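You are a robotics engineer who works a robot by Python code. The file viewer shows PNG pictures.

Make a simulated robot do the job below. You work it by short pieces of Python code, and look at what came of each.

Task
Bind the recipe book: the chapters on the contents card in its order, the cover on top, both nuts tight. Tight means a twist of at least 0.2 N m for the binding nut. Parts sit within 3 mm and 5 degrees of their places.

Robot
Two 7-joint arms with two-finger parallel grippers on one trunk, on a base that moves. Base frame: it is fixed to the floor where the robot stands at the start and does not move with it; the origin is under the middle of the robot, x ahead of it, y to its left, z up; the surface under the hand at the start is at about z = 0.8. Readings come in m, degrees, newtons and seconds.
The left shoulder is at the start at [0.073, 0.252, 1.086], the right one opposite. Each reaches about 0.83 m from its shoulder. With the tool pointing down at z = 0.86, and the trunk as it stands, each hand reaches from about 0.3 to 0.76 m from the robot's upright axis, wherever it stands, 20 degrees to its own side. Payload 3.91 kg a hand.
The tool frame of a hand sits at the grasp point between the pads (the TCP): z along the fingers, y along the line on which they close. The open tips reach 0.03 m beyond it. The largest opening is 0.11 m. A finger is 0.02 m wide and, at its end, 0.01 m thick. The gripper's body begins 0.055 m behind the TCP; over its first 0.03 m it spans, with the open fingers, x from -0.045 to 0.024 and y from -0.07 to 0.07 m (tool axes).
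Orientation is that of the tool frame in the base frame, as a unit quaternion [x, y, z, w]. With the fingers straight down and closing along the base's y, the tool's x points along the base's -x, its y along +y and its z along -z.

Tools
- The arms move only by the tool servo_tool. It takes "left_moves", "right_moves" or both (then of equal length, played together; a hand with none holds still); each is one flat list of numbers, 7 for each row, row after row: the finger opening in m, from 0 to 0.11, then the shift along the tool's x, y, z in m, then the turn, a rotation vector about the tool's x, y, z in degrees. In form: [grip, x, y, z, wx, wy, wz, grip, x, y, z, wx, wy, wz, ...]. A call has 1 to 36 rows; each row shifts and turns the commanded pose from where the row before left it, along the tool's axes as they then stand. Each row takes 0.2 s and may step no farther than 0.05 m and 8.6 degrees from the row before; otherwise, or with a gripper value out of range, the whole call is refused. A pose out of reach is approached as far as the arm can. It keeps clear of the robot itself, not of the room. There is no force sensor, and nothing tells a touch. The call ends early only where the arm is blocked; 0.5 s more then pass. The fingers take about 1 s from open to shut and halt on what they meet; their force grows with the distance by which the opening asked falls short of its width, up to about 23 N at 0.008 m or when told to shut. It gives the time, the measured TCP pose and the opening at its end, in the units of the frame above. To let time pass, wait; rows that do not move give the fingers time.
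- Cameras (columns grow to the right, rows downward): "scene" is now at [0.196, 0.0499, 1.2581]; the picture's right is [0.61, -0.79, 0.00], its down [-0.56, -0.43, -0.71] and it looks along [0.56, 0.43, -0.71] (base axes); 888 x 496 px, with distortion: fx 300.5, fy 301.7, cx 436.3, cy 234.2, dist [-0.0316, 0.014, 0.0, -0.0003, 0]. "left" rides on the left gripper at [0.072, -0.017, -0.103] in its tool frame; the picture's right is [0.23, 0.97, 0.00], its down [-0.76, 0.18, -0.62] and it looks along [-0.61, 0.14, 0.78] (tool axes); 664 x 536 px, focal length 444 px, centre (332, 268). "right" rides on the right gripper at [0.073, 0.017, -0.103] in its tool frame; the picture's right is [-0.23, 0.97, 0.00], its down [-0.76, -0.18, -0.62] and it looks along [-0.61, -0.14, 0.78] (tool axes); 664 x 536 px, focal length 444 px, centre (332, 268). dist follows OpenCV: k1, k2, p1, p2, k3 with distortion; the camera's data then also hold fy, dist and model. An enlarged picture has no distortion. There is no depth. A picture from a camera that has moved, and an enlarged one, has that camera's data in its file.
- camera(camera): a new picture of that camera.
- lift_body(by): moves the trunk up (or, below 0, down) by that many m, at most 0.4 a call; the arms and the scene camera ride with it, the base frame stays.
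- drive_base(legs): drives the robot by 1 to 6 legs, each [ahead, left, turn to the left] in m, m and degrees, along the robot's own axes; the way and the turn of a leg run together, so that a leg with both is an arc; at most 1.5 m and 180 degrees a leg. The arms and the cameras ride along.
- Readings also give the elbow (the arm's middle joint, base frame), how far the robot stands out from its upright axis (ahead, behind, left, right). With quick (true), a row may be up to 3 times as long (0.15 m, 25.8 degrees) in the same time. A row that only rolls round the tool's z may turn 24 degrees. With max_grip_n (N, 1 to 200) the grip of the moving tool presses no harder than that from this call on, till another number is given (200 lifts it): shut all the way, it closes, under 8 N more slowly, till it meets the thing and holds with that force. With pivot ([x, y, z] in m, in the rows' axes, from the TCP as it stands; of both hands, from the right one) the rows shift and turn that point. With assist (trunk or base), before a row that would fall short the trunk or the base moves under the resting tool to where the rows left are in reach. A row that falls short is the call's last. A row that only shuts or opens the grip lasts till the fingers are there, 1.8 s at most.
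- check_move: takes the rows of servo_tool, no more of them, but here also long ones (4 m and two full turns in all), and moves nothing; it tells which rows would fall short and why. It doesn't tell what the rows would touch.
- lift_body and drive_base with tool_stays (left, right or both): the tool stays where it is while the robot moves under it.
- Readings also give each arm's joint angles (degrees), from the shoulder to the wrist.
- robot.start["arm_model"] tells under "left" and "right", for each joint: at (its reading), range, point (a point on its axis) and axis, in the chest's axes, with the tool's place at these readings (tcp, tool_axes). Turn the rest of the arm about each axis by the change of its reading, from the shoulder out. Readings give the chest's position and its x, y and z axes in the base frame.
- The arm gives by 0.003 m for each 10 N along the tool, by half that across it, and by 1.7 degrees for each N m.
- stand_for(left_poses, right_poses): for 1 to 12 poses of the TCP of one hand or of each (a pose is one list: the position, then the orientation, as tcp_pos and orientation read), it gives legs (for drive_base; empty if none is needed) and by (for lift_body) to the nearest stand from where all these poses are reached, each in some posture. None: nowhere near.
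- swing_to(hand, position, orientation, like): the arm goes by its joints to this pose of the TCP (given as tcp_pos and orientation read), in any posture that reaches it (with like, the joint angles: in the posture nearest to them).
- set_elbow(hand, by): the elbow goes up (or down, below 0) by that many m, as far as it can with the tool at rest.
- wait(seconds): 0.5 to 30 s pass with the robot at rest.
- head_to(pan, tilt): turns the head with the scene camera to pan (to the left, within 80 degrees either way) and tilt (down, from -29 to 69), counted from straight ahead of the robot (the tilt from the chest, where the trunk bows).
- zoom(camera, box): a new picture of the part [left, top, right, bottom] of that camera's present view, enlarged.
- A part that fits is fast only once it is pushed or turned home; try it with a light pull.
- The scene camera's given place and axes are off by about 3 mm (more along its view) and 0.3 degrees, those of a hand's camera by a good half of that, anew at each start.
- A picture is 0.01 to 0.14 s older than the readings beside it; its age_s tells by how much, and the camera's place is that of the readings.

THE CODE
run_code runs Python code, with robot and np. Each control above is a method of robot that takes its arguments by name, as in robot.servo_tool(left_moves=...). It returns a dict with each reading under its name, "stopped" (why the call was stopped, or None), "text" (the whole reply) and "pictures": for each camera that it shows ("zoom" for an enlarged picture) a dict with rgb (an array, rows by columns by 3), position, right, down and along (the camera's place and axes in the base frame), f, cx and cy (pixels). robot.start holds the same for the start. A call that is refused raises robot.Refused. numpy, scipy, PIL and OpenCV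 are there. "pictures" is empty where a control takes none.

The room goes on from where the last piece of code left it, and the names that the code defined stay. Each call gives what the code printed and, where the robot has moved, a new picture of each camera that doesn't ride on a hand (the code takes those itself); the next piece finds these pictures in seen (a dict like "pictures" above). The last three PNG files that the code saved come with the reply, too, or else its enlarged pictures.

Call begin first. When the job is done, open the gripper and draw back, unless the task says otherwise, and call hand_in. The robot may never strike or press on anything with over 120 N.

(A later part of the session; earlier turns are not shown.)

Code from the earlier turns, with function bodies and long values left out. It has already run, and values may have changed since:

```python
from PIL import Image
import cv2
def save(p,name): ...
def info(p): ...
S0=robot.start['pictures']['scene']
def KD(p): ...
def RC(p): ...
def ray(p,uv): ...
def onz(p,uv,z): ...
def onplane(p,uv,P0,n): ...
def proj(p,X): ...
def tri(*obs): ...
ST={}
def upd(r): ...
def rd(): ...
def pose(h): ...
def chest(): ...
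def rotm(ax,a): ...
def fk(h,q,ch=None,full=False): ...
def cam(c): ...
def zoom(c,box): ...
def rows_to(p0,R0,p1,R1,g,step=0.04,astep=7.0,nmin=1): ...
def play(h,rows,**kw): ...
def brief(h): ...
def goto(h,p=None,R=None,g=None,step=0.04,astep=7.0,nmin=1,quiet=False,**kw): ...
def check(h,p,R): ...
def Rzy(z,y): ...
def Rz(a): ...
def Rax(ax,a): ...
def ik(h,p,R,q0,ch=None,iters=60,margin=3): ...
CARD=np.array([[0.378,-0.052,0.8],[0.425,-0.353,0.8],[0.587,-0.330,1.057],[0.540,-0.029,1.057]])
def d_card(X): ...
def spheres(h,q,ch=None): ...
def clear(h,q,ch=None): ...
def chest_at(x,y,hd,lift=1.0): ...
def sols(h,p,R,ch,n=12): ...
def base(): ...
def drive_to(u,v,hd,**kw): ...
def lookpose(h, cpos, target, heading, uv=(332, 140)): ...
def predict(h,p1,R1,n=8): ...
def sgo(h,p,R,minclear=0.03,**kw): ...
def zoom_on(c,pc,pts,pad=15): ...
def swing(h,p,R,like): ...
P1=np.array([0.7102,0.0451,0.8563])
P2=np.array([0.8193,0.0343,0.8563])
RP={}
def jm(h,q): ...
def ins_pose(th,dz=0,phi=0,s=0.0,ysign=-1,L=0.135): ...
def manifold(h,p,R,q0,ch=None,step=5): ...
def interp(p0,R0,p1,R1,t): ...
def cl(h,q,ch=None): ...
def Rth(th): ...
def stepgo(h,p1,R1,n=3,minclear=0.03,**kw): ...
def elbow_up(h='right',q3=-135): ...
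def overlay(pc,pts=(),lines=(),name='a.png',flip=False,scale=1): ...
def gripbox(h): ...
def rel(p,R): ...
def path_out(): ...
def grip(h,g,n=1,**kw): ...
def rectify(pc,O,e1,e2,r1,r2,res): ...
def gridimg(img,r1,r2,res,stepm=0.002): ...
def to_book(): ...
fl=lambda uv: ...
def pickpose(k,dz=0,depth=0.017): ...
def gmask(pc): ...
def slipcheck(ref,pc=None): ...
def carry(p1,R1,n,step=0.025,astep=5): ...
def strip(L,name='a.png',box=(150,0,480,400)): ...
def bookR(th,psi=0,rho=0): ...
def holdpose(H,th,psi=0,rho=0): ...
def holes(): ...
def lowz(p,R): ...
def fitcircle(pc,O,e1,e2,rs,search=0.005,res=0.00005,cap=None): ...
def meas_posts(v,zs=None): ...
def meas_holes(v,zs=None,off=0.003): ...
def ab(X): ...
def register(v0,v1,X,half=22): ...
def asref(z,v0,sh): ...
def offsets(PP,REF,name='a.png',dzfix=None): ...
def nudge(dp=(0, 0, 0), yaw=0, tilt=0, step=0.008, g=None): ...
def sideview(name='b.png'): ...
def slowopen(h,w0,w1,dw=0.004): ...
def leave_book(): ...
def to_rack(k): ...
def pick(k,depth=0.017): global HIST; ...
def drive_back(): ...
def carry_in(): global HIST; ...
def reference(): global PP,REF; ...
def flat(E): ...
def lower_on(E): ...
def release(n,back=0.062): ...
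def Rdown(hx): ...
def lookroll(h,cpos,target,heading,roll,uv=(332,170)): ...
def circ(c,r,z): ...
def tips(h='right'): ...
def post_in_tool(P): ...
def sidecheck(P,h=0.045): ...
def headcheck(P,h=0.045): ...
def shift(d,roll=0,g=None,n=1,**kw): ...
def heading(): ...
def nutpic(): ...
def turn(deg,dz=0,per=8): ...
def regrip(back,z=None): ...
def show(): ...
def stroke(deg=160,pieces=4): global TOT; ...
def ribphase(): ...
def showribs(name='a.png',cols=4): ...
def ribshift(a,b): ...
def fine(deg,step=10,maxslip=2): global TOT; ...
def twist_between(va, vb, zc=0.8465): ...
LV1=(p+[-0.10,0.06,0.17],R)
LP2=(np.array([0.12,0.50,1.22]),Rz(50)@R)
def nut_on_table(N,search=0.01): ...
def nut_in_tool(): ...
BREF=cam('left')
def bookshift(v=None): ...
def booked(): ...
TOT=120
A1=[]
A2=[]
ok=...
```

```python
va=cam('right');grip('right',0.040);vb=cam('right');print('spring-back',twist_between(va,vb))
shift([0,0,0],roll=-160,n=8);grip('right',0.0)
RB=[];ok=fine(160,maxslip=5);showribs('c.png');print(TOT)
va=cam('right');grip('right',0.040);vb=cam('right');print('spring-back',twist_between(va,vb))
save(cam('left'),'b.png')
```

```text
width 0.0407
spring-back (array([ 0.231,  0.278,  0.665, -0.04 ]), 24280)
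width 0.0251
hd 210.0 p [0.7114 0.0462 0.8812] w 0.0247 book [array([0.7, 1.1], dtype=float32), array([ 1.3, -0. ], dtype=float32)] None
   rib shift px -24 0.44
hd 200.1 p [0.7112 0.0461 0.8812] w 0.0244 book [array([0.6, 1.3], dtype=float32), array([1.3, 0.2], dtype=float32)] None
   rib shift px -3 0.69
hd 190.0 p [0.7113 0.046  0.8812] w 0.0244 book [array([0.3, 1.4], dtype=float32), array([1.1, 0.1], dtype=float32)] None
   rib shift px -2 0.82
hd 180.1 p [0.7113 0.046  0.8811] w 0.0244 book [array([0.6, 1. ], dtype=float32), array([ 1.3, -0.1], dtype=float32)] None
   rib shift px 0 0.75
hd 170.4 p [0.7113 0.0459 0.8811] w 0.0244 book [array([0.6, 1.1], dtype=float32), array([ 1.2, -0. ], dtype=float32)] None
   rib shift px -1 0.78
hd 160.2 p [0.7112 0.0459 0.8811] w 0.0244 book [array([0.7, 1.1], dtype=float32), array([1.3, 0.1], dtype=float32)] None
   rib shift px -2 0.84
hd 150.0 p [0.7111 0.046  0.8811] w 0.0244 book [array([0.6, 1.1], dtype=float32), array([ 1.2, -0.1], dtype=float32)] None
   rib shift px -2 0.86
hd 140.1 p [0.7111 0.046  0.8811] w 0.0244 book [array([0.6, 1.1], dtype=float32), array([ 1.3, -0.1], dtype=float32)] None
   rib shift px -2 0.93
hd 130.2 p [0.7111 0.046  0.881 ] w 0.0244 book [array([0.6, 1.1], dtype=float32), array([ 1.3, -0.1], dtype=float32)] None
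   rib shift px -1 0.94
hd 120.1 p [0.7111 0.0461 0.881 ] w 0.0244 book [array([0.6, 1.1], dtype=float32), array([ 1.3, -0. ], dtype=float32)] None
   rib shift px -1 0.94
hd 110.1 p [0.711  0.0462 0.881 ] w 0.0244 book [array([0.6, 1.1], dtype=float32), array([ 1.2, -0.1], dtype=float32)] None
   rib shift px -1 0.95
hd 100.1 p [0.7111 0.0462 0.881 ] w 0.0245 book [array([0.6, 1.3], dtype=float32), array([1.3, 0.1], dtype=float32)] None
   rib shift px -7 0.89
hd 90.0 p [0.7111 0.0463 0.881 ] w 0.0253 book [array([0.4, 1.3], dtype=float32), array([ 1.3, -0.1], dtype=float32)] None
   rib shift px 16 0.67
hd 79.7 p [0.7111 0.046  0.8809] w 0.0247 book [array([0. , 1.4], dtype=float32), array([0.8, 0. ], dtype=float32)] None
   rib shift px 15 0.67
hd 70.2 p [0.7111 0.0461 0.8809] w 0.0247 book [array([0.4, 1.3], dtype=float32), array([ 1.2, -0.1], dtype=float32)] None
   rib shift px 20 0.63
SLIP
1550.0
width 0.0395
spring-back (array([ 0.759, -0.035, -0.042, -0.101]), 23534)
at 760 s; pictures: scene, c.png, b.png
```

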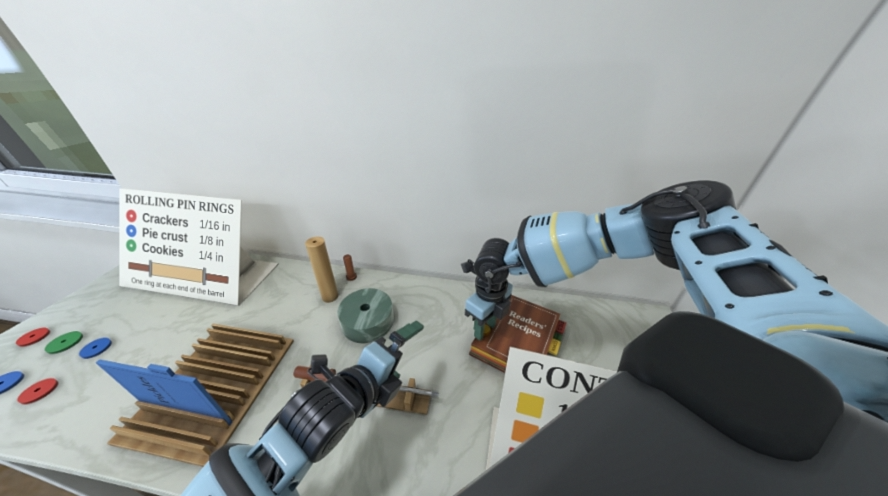

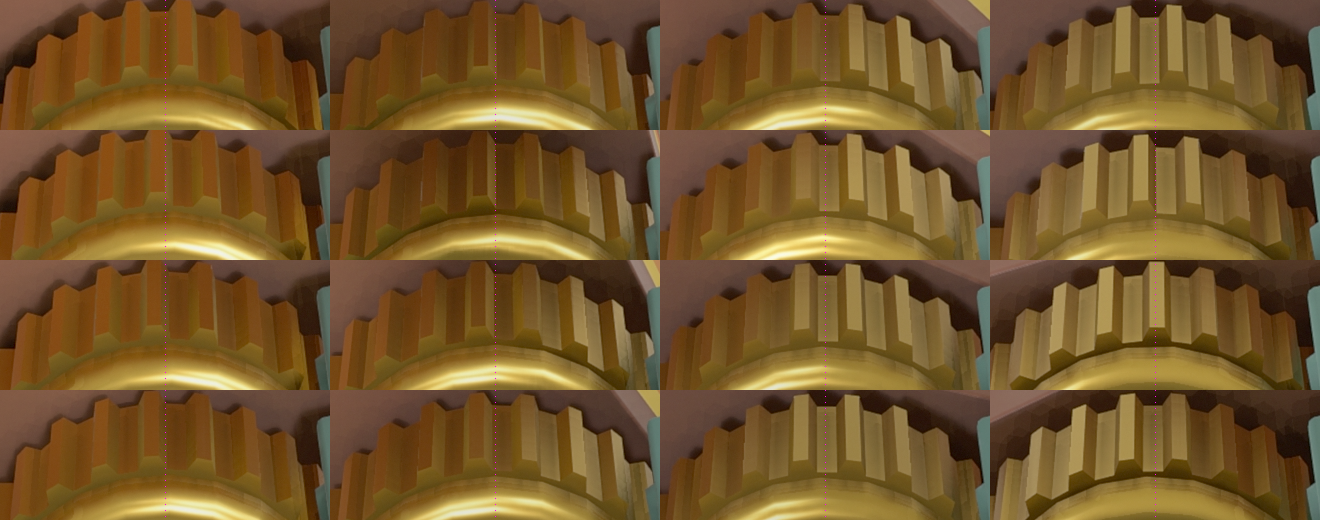

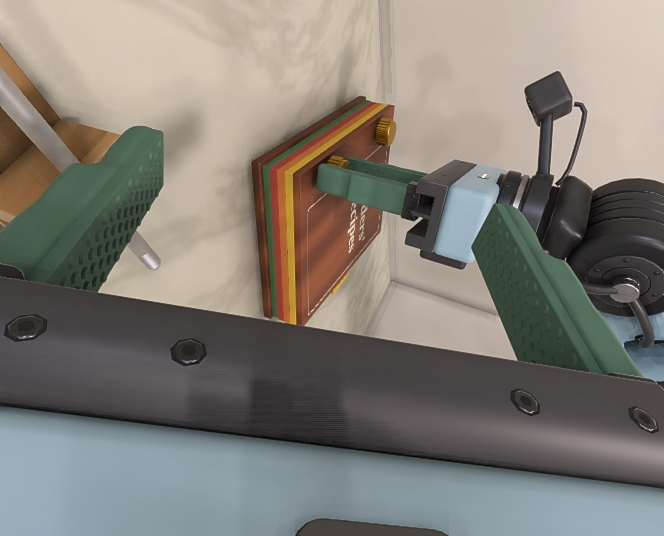

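```python
shift([0,0,0.035],n=3,g=0.045)
shift([0,0,0],roll=-130,n=7)
CUR=P2
sgo('right',[P2[0],P2[1],0.915],Rdown(200),minclear=-0.02,step=0.025)
def nut_on_post(P):
    v=cam('right');p,R=pose('right');z=zoom_on('right',v,[np.array([P[0],P[1],0.858])],pad=75)
    X,r,im=fitcircle(z,np.array([P[0],P[1],0.8613]),R[:,1],-R[:,0],[0.0118,0.012,0.0122],0.006,res=0.0001)
    return X,R.T@(X-p),im
X,t,im=nut_on_post(P2);print(X,t*1000)
p,R=pose('right');d=R@np.array([t[0]+0.00065,t[1]+0.00075,0]);d[2]=0.887-p[2]
shift(d,n=4)
X,t,im2=nut_on_post(P2);print(X,t*1000,pose('right')[0])
Image.fromarray(np.hstack([im,im2])).save('a.png');Image.fromarray(sidecheck(P2,0.03)).save('b.png')
```

```text
right err mm [ 0.  -1.3  1.7] deg [0.   0.   0.04] q [98.4, 55.7, -117.8, 71.8, -80.7, 63.5, -131.3] w 0.045
  clear {'card': 0.125, 'rwall': 0.22, 'bwall': 0.03}
[0.8233 0.0332 0.8613] [-3.7954 -1.1787 55.4   ]
[0.8211 0.0326 0.8613] [ 1.889  -1.6332 24.9939] [0.8223 0.0348 0.8863]
at 766 s; pictures: scene, a.png, b.png
```

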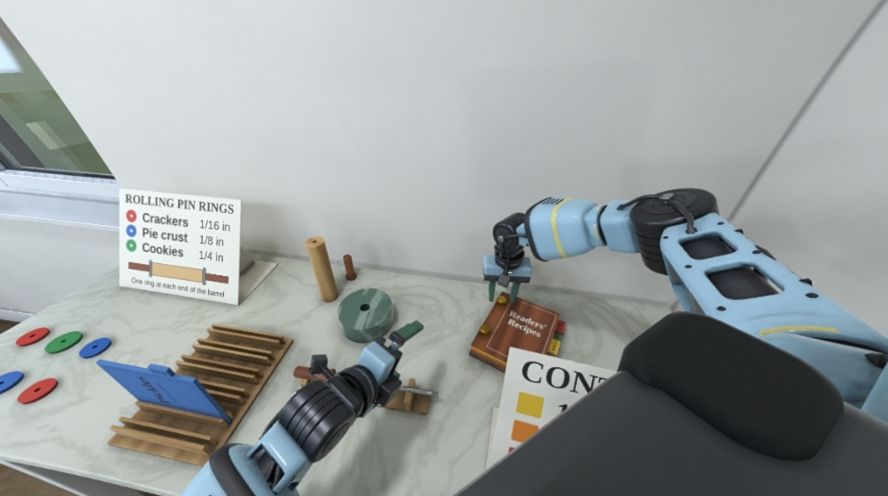

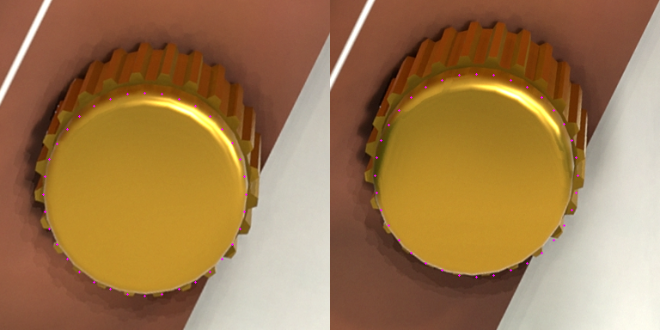

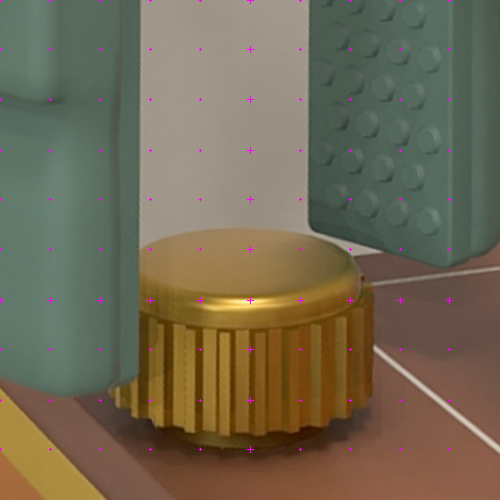

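```python
p,R=pose('right');d=R@np.array([0.002,-0.0009,0]);d[2]=0.8805-p[2]
shift(d,n=3);a=nutpic();print(pose('right')[0])
BREF=cam('left')
grip('right',0.0);b=nutpic()
Image.fromarray(np.hstack([a,b])).save('a.png')
RB=[];ok=fine(120,maxslip=6);showribs('c.png')
va=cam('right');grip('right',0.040);vb=cam('right');print('spring-back',twist_between(va,vb))
```

```text
[0.8214 0.0329 0.8829]
width 0.0251
hd 190.1 p [0.8207 0.033  0.8815] w 0.0244 book [array([-0.1,  1.2], dtype=float32), array([0.3, 0.4], dtype=float32)] None
   rib shift px 17 0.6
hd 180.7 p [0.8208 0.033  0.8815] w 0.0243 book [array([0.1, 0.7], dtype=float32), array([0.4, 0.1], dtype=float32)] None
   rib shift px -23 0.5
hd 170.5 p [0.8209 0.0331 0.8814] w 0.0242 book [array([0.1, 0.4], dtype=float32), array([0.3, 0.3], dtype=float32)] None
   rib shift px -3 0.81
hd 160.4 p [0.8208 0.033  0.8814] w 0.0247 book [array([0.2, 0.4], dtype=float32), array([0.2, 0.4], dtype=float32)] None
   rib shift px -4 0.84
hd 150.3 p [0.821  0.0329 0.8813] w 0.0251 book [array([0.4, 0.2], dtype=float32), array([0.4, 0.2], dtype=float32)] None
   rib shift px 19 0.53
hd 140.2 p [0.8202 0.0334 0.8814] w 0.0249 book [array([0.6, 0.1], dtype=float32), array([0.4, 0.2], dtype=float32)] None
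   rib shift px 15 0.67
hd 130.3 p [0.8206 0.0329 0.8813] w 0.0248 book [array([0.5, 0.4], dtype=float32), array([0.4, 0.2], dtype=float32)] None
   rib shift px 14 0.74
SLIP
width 0.0394
spring-back (array([ 0.678,  1.151,  0.207, -0.   ]), 20781)
at 773 s; pictures: scene, a.png, c.png
```

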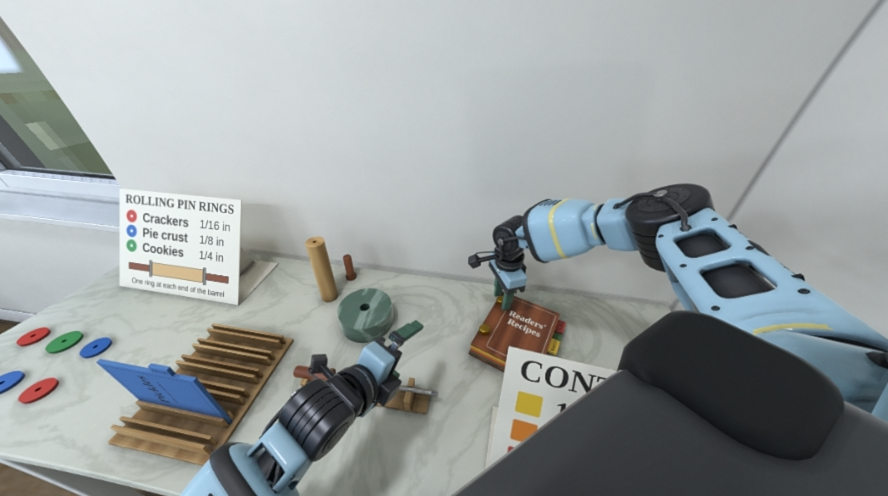

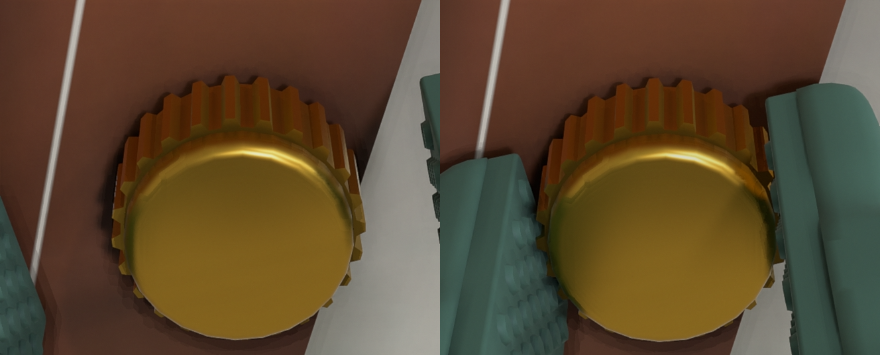

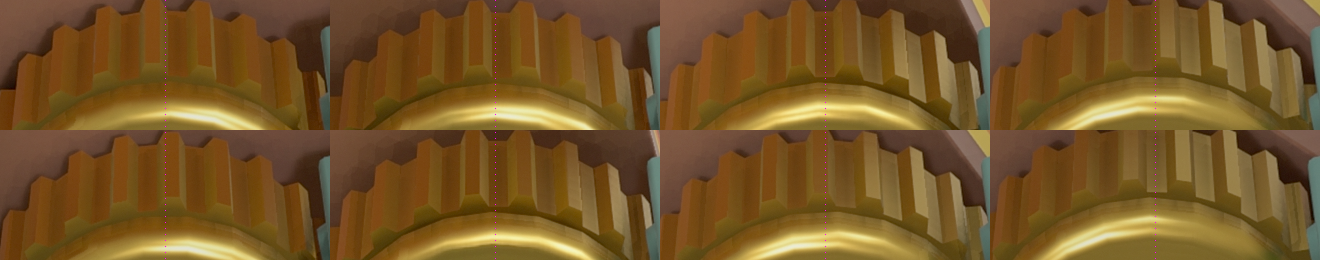

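```python
shift([0,0,0.06],n=3,g=0.06)
sgo('right',(0.72,0.06,1.05),Rdown(170),minclear=-0.03,g=0.11)
p,R=lookpose('right',np.array([0.63,0.04,1.19]),np.array([0.755,-0.03,0.845]),-5);sgo('right',p,R)
v=cam('left');z=zoom('left',[225,80,425,330]);Image.fromarray(z['rgb']).rotate(90,expand=True).save('a.png')
v=cam('right');Image.fromarray(zoom('right',[150,0,490,275])['rgb']).rotate(180).save('b.png')
Image.fromarray(np.hstack([sidecheck(P1,0.03),sidecheck(P2,0.03)])).save('c.png')
```

```text
right err mm [ 0.8 -0.9  0.4] deg [-0.22  0.13  0.02] q [118.1, 59.4, -118.8, 97.3, -81.5, 77.3, -80.6] w 0.1099
  clear {'card': 0.144, 'rwall': 0.195, 'bwall': 0.12}
right err mm [-0.3  0.3 -0.2] deg [ 0.28  0.   -0.02] q [124.5, 67.0, -118.8, 107.4, -80.0, 86.1, -81.4] w 0.1099
  clear {'card': 0.137, 'rwall': 0.151, 'bwall': 0.151}
at 777 s; pictures: scene, a.png, b.png, c.png
```

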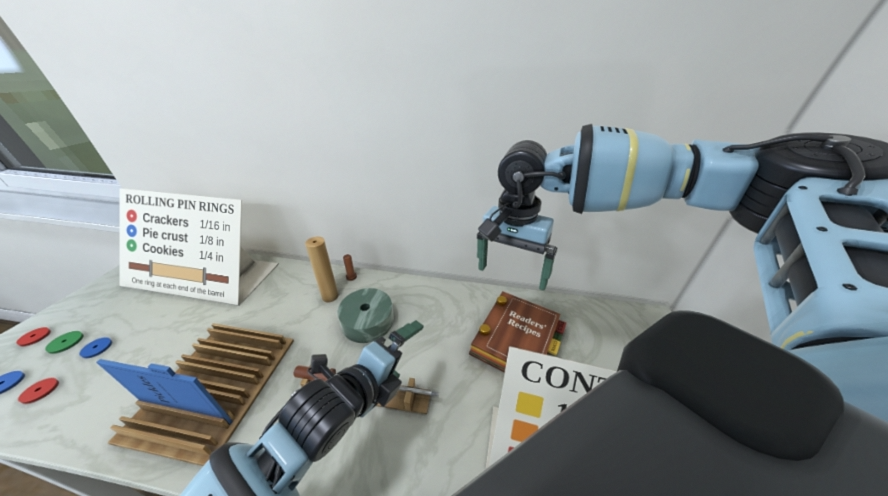

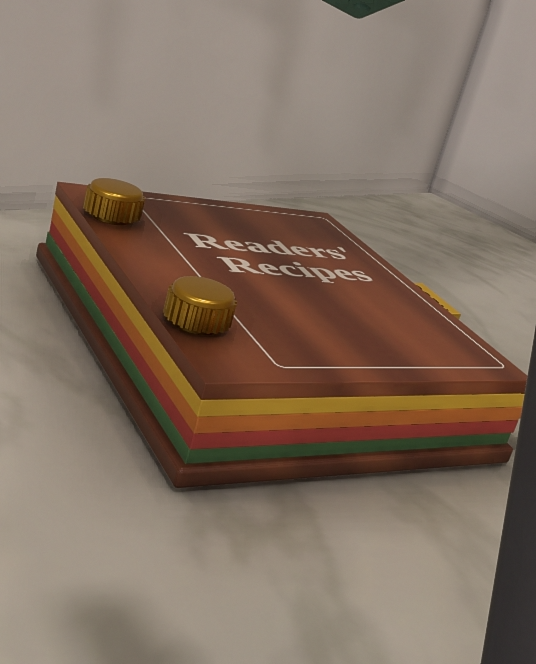

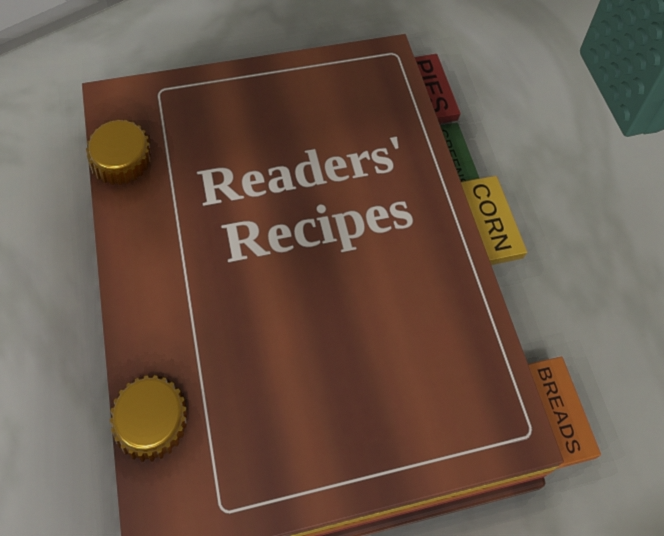

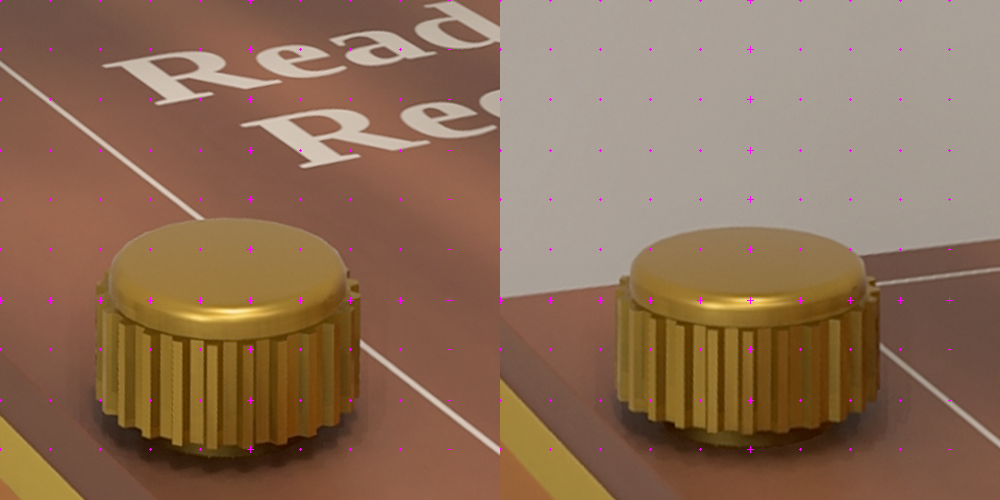

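```python
p,R=pose('left')
sgo('left',p+[-0.06,0.04,0.12],R);sgo('left',*LV1);sgo('left',*LP2)
sgo('right',(0.56,0.12,1.22),Rdown(200))
upd(robot.head_to(pan=-20,tilt=42));s=cam('scene')
pts=[onz(S0,(455,191),0.862),onz(S0,(410,183),0.8),onz(S0,(525,313),0.803),onz(S0,(543,293),0.843),onz(S0,(372,216),0.808),onz(S0,(435,168),0.8),CARD[3],RP['bRL'],RP['bRR']]
overlay(s,pts,[],'a.png');print(ST['left_width'],ST['right_width'])
```

```text
left err mm [-0.6 -0.1  1.6] deg [-0.02  0.18  0.08] q [52.0, 18.6, -57.4, 118.0, 35.6, -58.1, -84.5] w 0.1101
  clear {'card': 0.229, 'rwall': 0.672, 'bwall': 0.428}
left err mm [-0.8  0.4 -1. ] deg [ 0.15 -0.2  -0.31] q [60.7, 23.4, -52.2, 119.3, 44.5, -64.8, -85.0] w 0.1101
  clear {'card': 0.3, 'rwall': 0.672, 'bwall': 0.432}
left err mm [0.5 0.2 1.9] deg [-0.27 -0.27 -0.04] q [45.2, 71.0, -16.6, 128.9, 51.9, -69.2, -64.3] w 0.1101
  clear {'card': 0.553, 'rwall': 0.672, 'bwall': 0.643}
right err mm [ 0.6  2.3 -2.2] deg [-0.13  0.09  0.04] q [131.2, 43.2, -105.8, 104.6, -65.6, 91.5, -86.8] w 0.1099
  clear {'card': 0.201, 'rwall': 0.271, 'bwall': 0.238}
0.1101 0.1099
at 785 s; pictures: scene, a.png
```

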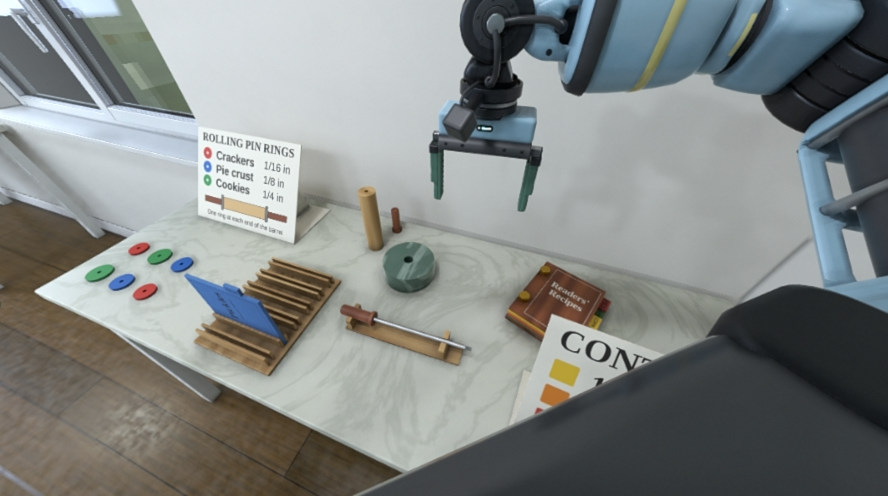

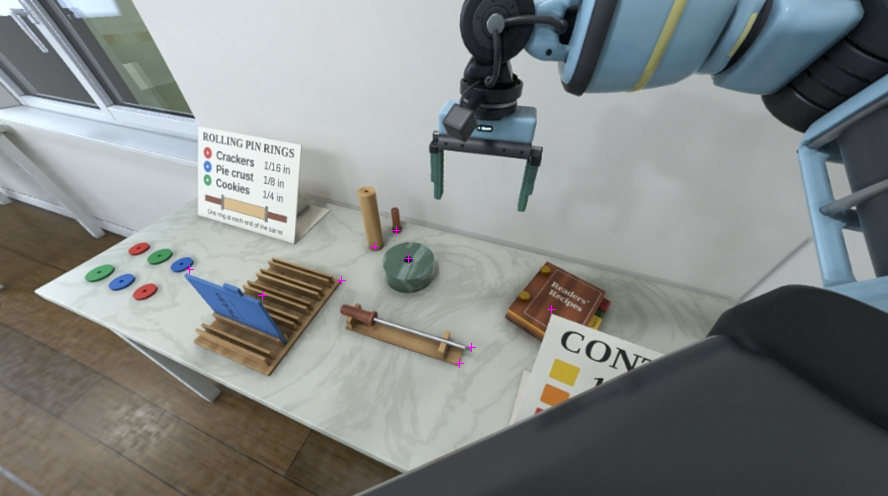

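Request:
hand_in()

```text
Handed in.
```

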